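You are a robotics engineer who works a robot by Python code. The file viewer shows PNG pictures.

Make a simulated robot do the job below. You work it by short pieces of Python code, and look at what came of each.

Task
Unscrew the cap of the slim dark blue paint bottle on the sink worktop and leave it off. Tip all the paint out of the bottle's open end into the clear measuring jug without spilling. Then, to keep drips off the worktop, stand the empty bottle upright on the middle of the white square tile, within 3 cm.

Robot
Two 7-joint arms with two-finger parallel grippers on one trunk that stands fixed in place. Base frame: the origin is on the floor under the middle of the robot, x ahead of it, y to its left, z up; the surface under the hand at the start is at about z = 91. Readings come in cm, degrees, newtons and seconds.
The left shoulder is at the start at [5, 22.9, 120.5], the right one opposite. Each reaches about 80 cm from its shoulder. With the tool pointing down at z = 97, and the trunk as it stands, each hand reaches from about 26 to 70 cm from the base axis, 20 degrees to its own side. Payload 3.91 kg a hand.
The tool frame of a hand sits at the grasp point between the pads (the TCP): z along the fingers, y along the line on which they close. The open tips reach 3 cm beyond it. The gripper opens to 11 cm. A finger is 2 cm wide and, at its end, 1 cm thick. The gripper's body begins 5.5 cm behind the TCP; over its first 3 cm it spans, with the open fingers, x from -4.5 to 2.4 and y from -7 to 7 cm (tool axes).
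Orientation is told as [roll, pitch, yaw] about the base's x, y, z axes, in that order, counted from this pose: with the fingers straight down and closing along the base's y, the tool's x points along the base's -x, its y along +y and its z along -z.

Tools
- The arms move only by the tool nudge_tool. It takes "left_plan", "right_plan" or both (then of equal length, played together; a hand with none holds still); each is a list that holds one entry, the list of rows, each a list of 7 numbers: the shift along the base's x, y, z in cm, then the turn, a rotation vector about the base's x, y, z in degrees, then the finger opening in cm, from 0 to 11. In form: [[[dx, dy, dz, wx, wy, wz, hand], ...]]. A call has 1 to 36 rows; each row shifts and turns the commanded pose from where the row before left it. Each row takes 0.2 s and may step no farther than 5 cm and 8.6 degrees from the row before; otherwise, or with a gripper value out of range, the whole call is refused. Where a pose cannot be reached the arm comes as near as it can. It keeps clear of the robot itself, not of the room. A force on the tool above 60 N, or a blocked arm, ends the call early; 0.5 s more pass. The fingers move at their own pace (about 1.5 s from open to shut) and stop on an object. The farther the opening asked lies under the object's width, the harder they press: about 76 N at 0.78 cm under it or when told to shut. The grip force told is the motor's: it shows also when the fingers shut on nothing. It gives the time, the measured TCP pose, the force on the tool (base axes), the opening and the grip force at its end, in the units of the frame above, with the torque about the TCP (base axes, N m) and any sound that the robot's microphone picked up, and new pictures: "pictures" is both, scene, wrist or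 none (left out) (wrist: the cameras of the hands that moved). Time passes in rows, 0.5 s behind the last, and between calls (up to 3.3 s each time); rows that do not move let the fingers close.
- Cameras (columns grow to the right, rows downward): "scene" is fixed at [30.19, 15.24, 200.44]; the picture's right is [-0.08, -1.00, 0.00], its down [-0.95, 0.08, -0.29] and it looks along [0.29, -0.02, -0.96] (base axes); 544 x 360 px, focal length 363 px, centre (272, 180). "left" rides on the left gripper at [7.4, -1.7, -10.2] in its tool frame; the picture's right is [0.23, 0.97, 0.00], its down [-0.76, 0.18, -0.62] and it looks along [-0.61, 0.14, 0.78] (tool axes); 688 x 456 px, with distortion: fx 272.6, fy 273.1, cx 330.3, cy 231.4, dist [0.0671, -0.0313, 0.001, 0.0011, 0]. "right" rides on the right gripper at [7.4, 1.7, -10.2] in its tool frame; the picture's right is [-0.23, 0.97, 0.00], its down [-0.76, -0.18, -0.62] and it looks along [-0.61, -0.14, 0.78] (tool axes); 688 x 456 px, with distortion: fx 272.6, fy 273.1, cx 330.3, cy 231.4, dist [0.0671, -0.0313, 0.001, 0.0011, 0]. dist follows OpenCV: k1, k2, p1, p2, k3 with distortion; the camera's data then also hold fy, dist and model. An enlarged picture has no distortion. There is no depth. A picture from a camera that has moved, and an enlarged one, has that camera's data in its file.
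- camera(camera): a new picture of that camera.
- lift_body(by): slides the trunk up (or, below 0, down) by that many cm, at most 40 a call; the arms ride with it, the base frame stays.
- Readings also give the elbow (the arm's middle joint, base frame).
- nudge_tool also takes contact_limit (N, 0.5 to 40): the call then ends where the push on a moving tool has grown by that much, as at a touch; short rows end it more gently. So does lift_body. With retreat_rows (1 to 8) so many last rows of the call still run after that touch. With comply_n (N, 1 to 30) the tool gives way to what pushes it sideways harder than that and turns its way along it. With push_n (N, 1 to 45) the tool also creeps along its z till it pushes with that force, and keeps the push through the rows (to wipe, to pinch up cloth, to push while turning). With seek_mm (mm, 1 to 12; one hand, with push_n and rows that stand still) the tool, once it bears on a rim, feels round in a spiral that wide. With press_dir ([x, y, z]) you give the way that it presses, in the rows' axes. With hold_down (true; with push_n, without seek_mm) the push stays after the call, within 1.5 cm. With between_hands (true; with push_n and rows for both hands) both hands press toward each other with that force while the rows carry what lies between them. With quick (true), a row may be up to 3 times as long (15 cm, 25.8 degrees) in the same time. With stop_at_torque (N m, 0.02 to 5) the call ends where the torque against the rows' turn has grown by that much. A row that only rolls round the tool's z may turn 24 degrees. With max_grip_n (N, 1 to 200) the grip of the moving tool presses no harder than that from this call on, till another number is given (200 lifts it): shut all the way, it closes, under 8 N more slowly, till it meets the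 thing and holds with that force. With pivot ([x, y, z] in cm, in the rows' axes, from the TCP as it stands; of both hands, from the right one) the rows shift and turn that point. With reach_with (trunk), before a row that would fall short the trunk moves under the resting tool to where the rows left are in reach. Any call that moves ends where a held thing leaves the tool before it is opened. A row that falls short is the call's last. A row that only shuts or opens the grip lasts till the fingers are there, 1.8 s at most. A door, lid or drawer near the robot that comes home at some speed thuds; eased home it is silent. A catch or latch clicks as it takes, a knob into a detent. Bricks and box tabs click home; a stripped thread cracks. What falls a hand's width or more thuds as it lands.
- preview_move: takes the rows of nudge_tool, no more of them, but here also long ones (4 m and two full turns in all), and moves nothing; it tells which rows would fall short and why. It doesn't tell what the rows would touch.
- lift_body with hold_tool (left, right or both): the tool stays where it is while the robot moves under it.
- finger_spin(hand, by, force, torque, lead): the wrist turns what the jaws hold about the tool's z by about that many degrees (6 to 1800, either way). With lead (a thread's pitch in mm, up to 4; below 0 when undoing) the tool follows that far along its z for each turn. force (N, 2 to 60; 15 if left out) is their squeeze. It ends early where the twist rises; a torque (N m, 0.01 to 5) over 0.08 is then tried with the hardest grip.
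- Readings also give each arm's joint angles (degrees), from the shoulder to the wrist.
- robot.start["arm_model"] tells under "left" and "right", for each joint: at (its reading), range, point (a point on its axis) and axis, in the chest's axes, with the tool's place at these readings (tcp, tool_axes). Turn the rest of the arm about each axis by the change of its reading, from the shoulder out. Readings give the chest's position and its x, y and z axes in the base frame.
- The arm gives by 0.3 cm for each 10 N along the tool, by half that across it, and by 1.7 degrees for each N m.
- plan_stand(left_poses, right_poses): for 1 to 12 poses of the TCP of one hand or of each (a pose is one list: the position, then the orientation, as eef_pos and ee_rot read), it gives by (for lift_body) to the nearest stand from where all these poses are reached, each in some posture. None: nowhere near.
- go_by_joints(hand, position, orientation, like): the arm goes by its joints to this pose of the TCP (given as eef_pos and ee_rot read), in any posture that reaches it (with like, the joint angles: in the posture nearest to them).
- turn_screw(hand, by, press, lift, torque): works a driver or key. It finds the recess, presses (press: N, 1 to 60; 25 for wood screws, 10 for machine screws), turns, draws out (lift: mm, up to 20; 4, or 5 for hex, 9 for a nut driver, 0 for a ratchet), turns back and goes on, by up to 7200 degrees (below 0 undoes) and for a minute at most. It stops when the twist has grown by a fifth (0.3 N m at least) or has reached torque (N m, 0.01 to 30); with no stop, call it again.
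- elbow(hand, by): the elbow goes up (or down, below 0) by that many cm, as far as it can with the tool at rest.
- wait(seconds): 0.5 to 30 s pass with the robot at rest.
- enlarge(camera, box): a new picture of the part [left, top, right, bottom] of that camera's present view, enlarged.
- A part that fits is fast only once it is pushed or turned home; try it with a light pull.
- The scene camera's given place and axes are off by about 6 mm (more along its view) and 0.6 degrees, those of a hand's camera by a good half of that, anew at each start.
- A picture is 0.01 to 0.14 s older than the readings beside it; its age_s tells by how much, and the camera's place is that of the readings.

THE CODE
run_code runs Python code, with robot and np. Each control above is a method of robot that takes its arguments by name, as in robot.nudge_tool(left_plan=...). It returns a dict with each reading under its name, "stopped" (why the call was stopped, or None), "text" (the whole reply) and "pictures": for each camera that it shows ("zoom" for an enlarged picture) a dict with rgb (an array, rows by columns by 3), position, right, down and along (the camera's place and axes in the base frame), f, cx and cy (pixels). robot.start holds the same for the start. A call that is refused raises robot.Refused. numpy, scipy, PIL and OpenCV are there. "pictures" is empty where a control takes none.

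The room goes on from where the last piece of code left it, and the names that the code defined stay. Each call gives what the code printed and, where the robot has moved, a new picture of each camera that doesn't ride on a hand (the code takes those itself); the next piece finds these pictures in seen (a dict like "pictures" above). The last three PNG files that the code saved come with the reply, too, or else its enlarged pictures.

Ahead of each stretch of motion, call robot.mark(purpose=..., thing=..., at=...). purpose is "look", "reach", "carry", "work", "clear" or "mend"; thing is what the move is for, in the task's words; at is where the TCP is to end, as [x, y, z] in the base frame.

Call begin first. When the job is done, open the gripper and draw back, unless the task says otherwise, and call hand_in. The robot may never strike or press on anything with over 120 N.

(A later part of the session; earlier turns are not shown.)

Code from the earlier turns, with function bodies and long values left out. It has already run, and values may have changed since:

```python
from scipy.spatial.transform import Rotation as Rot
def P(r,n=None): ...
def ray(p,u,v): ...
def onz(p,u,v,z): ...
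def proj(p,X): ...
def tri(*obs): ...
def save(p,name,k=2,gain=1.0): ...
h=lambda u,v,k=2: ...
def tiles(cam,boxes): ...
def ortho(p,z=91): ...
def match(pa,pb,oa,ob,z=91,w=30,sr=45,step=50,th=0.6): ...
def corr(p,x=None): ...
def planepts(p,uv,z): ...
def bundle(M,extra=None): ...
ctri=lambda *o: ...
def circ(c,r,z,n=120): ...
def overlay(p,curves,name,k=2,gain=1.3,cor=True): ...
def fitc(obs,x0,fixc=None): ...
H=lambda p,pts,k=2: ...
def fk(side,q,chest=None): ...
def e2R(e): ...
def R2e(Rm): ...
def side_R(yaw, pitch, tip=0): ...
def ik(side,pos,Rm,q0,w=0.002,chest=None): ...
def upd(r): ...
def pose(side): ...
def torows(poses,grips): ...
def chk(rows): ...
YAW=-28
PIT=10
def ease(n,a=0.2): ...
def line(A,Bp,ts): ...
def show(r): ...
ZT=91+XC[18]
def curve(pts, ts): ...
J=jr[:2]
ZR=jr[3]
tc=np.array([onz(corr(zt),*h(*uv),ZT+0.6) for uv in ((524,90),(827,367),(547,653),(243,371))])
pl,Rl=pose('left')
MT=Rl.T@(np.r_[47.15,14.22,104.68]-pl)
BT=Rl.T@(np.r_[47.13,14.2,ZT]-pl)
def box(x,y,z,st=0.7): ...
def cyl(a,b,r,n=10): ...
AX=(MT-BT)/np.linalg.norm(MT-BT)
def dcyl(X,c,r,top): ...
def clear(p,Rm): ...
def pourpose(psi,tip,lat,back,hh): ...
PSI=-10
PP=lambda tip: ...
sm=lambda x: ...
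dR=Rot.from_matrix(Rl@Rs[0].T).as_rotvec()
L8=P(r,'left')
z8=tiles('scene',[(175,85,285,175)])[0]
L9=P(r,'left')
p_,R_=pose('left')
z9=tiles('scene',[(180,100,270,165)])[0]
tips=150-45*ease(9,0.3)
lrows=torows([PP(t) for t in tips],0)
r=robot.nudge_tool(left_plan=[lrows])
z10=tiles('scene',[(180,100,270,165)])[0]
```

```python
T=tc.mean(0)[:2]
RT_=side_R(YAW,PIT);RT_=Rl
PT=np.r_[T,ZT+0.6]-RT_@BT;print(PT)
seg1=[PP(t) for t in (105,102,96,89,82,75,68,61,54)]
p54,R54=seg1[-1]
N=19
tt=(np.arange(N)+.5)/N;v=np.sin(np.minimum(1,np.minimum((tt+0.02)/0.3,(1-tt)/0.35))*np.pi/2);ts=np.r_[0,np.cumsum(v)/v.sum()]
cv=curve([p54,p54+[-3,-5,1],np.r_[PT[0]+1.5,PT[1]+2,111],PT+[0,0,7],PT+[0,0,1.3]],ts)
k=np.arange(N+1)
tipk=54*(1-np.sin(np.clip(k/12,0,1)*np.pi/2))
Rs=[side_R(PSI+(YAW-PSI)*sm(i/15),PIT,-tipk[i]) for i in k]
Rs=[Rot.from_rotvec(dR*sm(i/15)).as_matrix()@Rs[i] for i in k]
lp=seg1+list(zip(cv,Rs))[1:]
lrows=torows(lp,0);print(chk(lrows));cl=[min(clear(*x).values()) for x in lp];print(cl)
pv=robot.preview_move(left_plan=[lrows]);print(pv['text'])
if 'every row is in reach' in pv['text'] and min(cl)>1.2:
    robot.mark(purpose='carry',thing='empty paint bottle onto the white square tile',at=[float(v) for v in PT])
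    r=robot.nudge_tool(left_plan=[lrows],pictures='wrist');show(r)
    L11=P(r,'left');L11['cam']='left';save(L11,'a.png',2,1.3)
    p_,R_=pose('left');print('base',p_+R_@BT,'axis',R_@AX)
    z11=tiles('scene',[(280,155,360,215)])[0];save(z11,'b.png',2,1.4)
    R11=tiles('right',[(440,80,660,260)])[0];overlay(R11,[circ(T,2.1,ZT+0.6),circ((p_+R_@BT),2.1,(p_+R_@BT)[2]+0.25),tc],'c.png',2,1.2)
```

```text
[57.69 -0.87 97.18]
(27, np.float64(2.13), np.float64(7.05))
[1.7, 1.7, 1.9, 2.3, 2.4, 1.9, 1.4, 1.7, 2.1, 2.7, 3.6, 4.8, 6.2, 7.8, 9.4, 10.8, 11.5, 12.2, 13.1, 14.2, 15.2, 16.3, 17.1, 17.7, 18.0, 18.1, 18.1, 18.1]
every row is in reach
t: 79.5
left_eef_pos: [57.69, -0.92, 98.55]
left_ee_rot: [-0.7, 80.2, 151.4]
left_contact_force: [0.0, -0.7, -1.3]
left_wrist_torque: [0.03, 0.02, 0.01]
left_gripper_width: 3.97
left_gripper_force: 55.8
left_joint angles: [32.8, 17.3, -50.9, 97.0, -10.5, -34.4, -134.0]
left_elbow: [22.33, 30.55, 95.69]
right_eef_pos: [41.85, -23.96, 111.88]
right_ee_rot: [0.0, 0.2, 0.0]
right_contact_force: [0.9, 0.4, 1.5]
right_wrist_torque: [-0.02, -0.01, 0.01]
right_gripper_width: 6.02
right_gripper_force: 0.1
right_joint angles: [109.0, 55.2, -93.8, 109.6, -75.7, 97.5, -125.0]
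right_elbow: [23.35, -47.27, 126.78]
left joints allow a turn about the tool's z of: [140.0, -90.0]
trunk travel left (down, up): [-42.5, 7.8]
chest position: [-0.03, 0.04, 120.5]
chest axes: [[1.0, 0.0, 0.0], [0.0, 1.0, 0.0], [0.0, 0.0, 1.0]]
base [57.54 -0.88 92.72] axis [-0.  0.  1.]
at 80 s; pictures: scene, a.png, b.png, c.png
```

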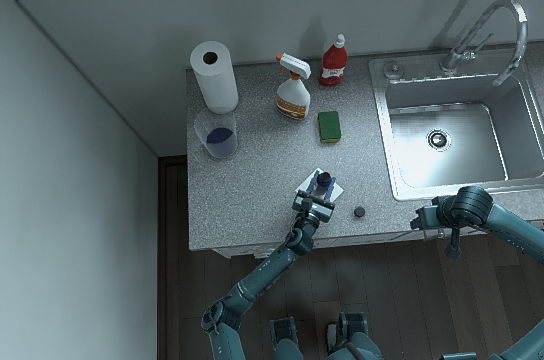

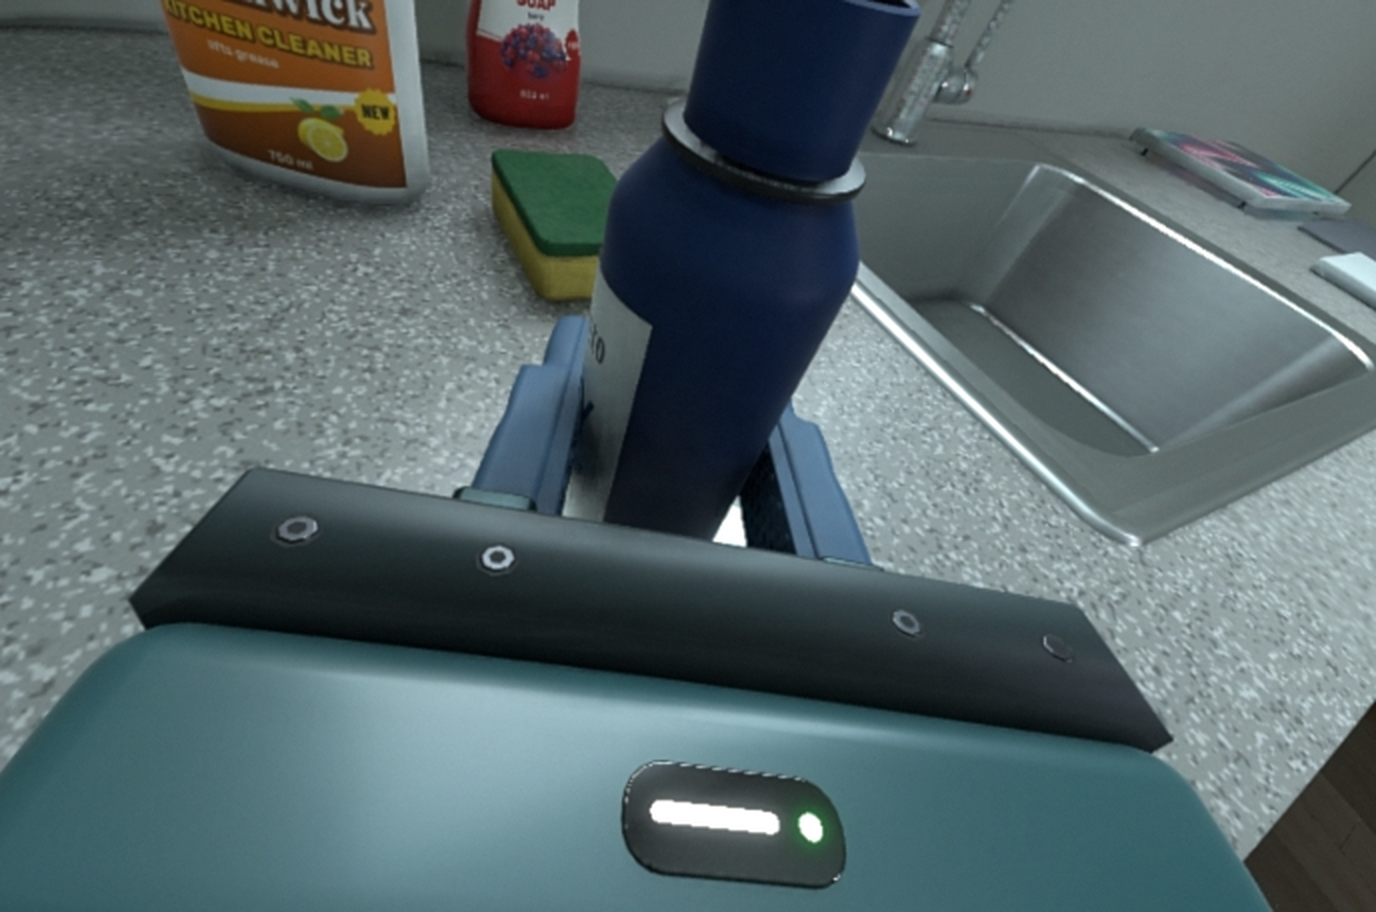

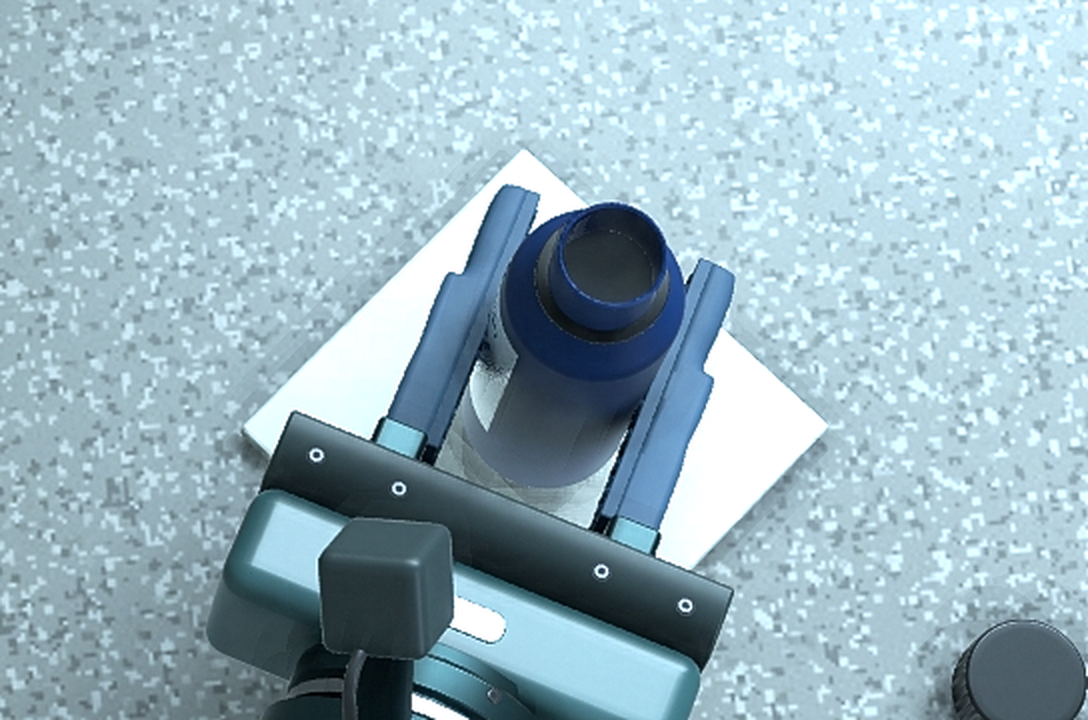

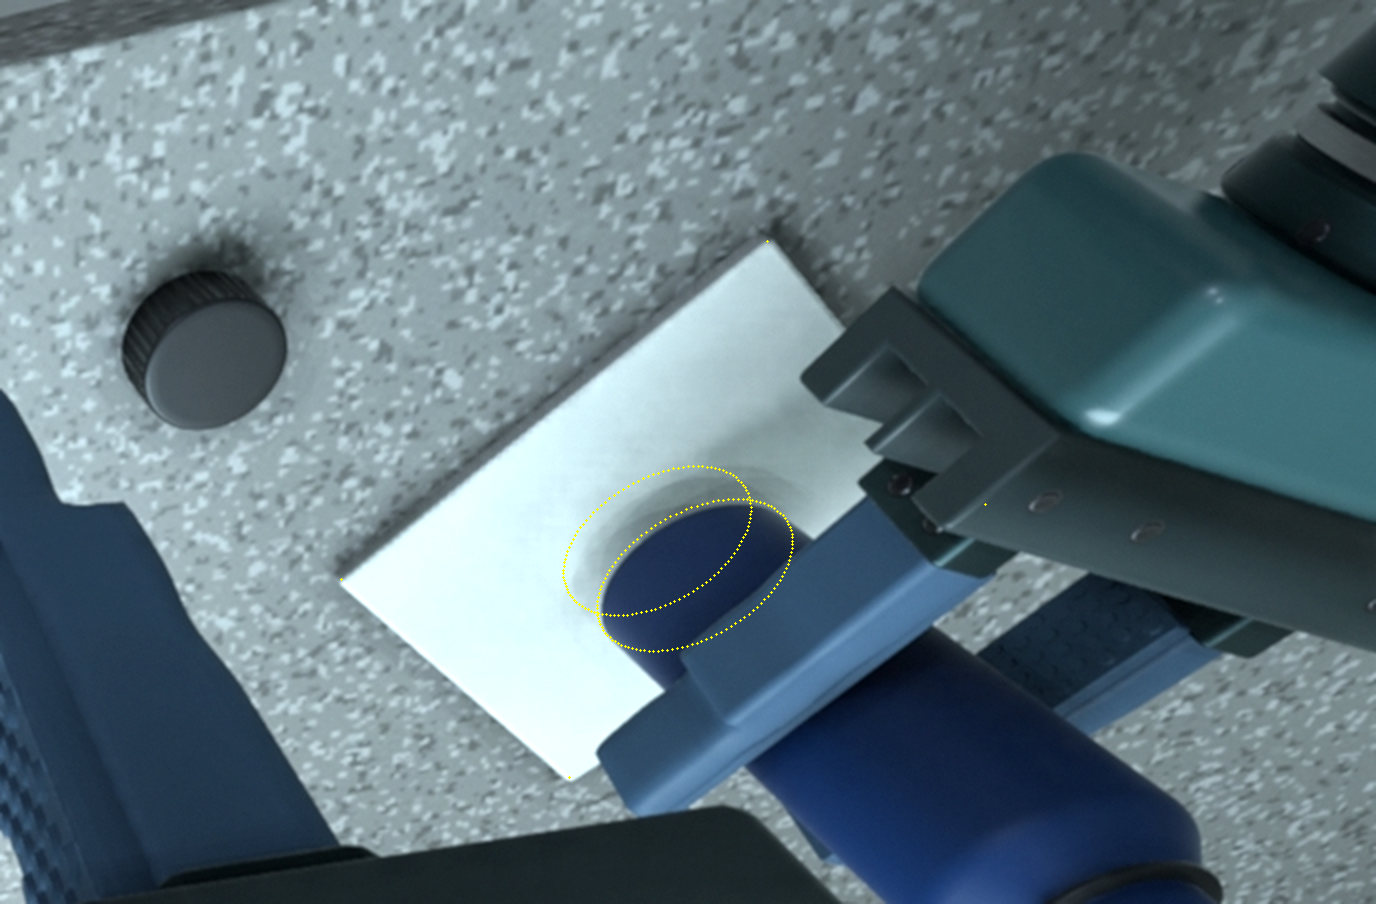

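```python
r=robot.nudge_tool(left_plan=[[[0,0,-0.45,0,0,0,0],[0,0,-0.4,0,0,0,0]]+[[0,0,-0.15,0,0,0,0]]*7],contact_limit=3);show(r)
p_,R_=pose('left');print('base',p_+R_@BT,'axis',R_@AX)
R12=tiles('right',[(440,80,660,260)])[0];overlay(R12,[circ(T,2.1,ZT+0.85)],'c.png',2,1.2)
```

```text
t: 82.1
left_eef_pos: [57.67, -0.82, 97.2]
left_ee_rot: [-0.6, 80.1, 151.5]
left_contact_force: [0.2, 0.4, 0.5]
left_wrist_torque: [0.03, 0.0, 0.0]
left_gripper_width: 3.97
left_gripper_force: 55.2
left_joint angles: [31.6, 16.9, -50.7, 95.5, -12.3, -32.4, -133.2]
left_elbow: [21.83, 30.08, 95.66]
right_eef_pos: [41.85, -23.97, 111.88]
right_ee_rot: [0.0, 0.2, 0.0]
right_contact_force: [0.9, -1.0, -0.1]
right_wrist_torque: [0.01, 0.0, 0.0]
right_gripper_width: 6.02
right_gripper_force: 0.0
right_joint angles: [109.0, 55.2, -93.8, 109.6, -75.7, 97.5, -125.0]
right_elbow: [23.35, -47.27, 126.78]
left joints allow a turn about the tool's z of: [140.0, -90.0]
trunk travel left (down, up): [-42.5, 7.8]
chest position: [-0.03, 0.04, 120.5]
chest axes: [[1.0, 0.0, 0.0], [0.0, 1.0, 0.0], [0.0, 0.0, 1.0]]
stopped in row 8 (left hand): the force on the tool changed by as much as was asked; the commanded pose now lies on the row's line, as far along as the tool got
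base [57.51 -0.78 91.37] axis [0. 0. 1.]
at 82 s; pictures: scene, c.png
```

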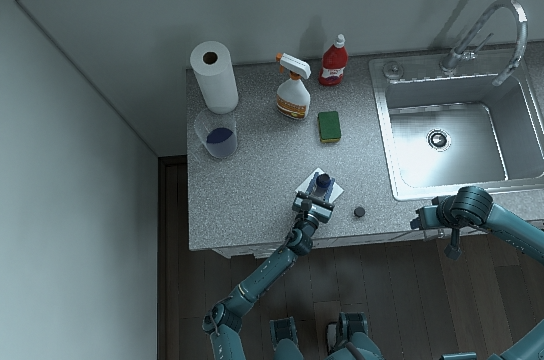

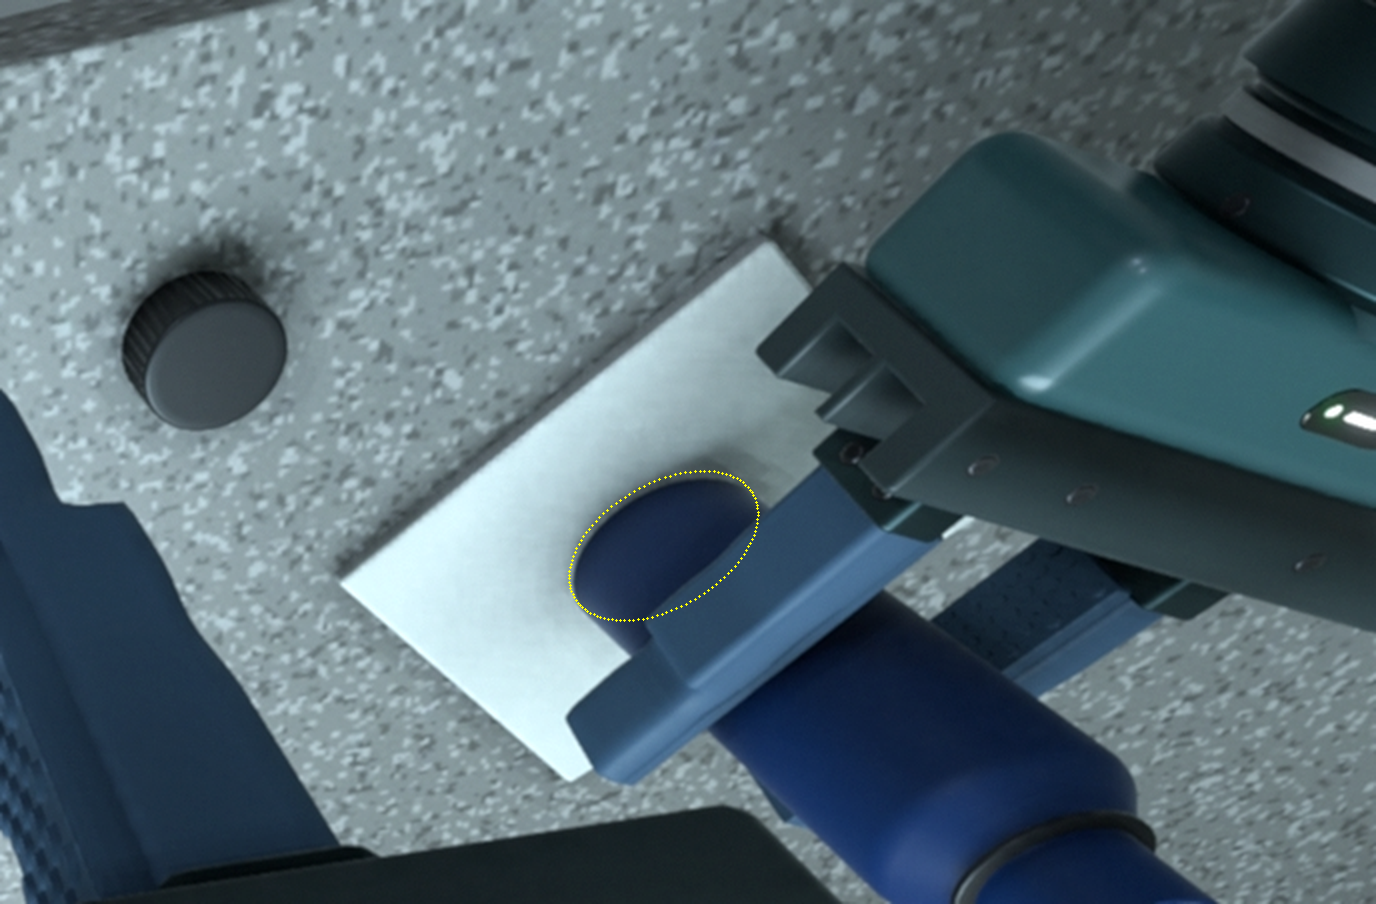

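```python
p_,R_=pose('left');zb=-R_[:,2]
PE=p_+15*zb+[0,1,7]
cv=curve([p_,p_+9*zb,p_+13*zb+[0,0,1],PE],ease(11,0.35))
lrows=[[0,0,0,0,0,0,8.0]]+torows([(p,R_) for p in cv],9);print(chk(lrows))
pv=robot.preview_move(left_plan=[lrows]);print(pv['text'])
if 'every row is in reach' in pv['text']:
    robot.mark(purpose='clear',thing='empty paint bottle',at=[float(v) for v in PE])
    r=robot.nudge_tool(left_plan=[lrows],pictures='wrist');show(r)
    L13=P(r,'left');L13['cam']='left'
    overlay(L13,[circ(T,2.1,ZT+0.85),circ(T,1.25,ZT+0.6+13.93),tc],'a.png',2,1.3)
    z13=tiles('scene',[(180,80,380,250)])[0];save(z13,'b.png',3,1.4)
    z14=tiles('scene',[(180,100,270,165)])[0];overlay(z14,[circ(J,5.94,ZR)],'c.png',2,1.6)
```

```text
(12, np.float64(2.32), np.float64(0.0))
every row is in reach
t: 85.4
left_eef_pos: [44.56, 7.12, 106.71]
left_ee_rot: [-0.7, 80.2, 151.3]
left_contact_force: [0.3, 0.6, 0.2]
left_wrist_torque: [0.02, -0.03, -0.01]
left_gripper_width: 8.95
left_gripper_force: 0.1
left_joint angles: [24.1, 38.2, -45.9, 136.6, -3.4, -53.4, -133.3]
left_elbow: [16.85, 41.02, 97.87]
right_eef_pos: [41.85, -23.96, 111.88]
right_ee_rot: [0.0, 0.2, 0.0]
right_contact_force: [-0.2, -0.8, -0.3]
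right_wrist_torque: [0.01, -0.03, 0.02]
right_gripper_width: 6.02
right_gripper_force: 0.1
right_joint angles: [109.0, 55.2, -93.8, 109.7, -75.7, 97.5, -125.0]
right_elbow: [23.35, -47.27, 126.78]
left joints allow a turn about the tool's z of: [120.0, -110.0]
trunk travel left (down, up): [-42.5, 7.8]
chest position: [-0.03, 0.05, 120.53]
chest axes: [[1.0, 0.0, 0.0], [0.0, 1.0, -0.0001], [0.0, 0.0001, 1.0]]
at 85 s; pictures: scene, a.png, b.png, c.png
```

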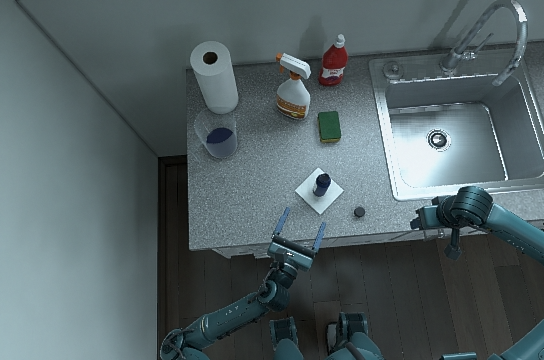

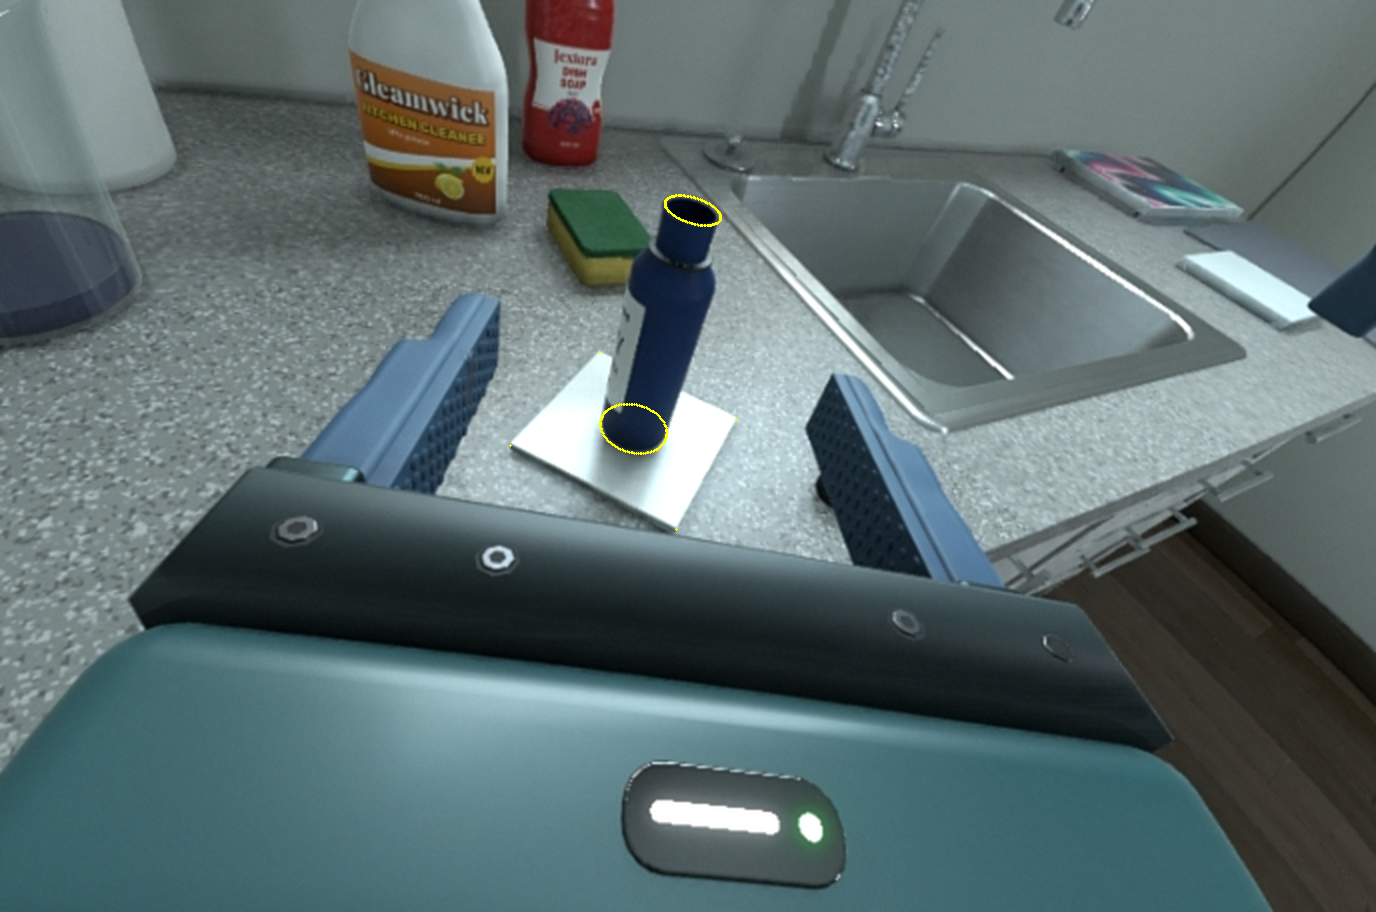

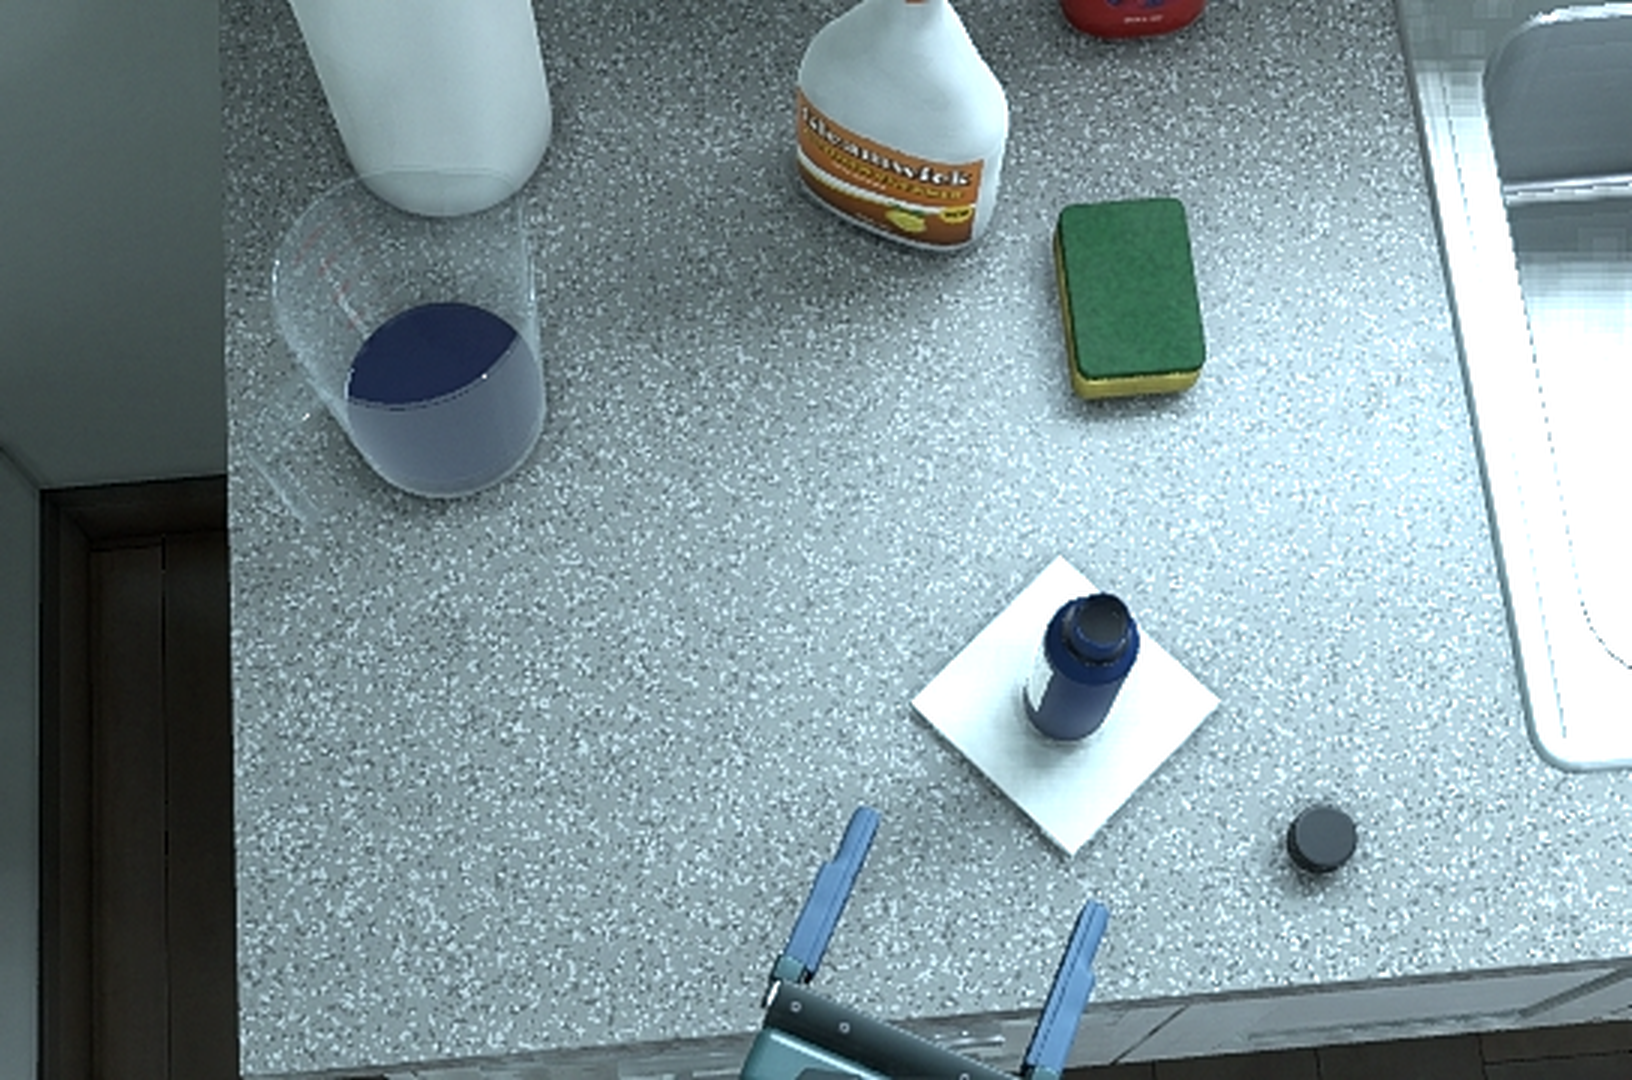

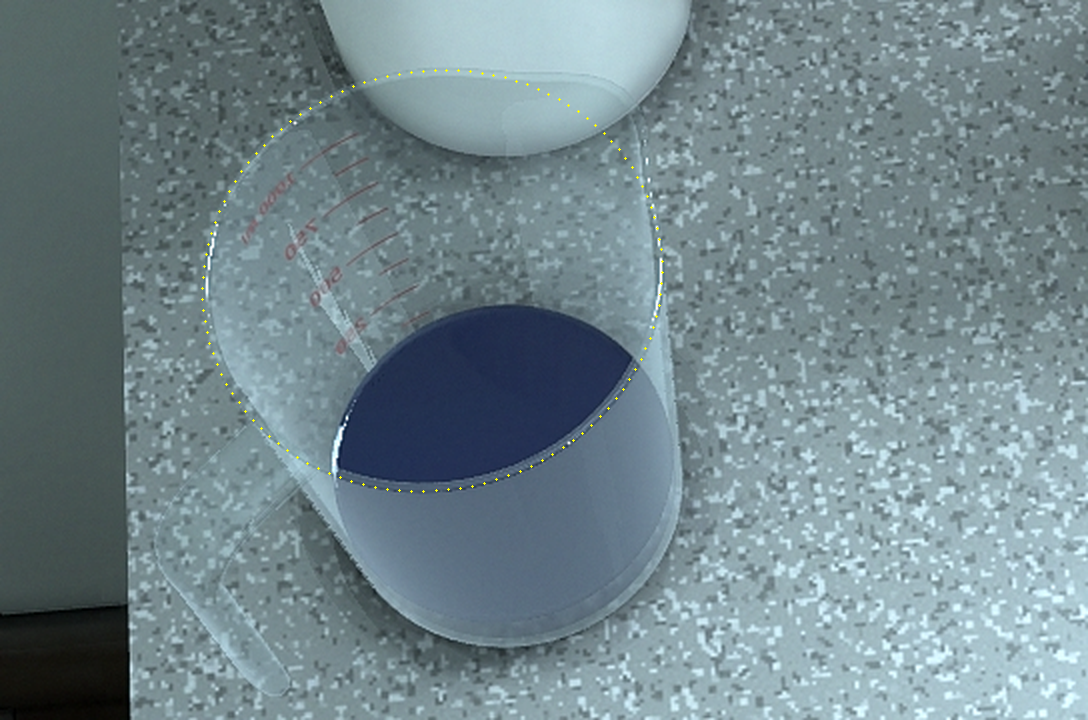

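Request:
hand_in()

```text
Handed in.
```

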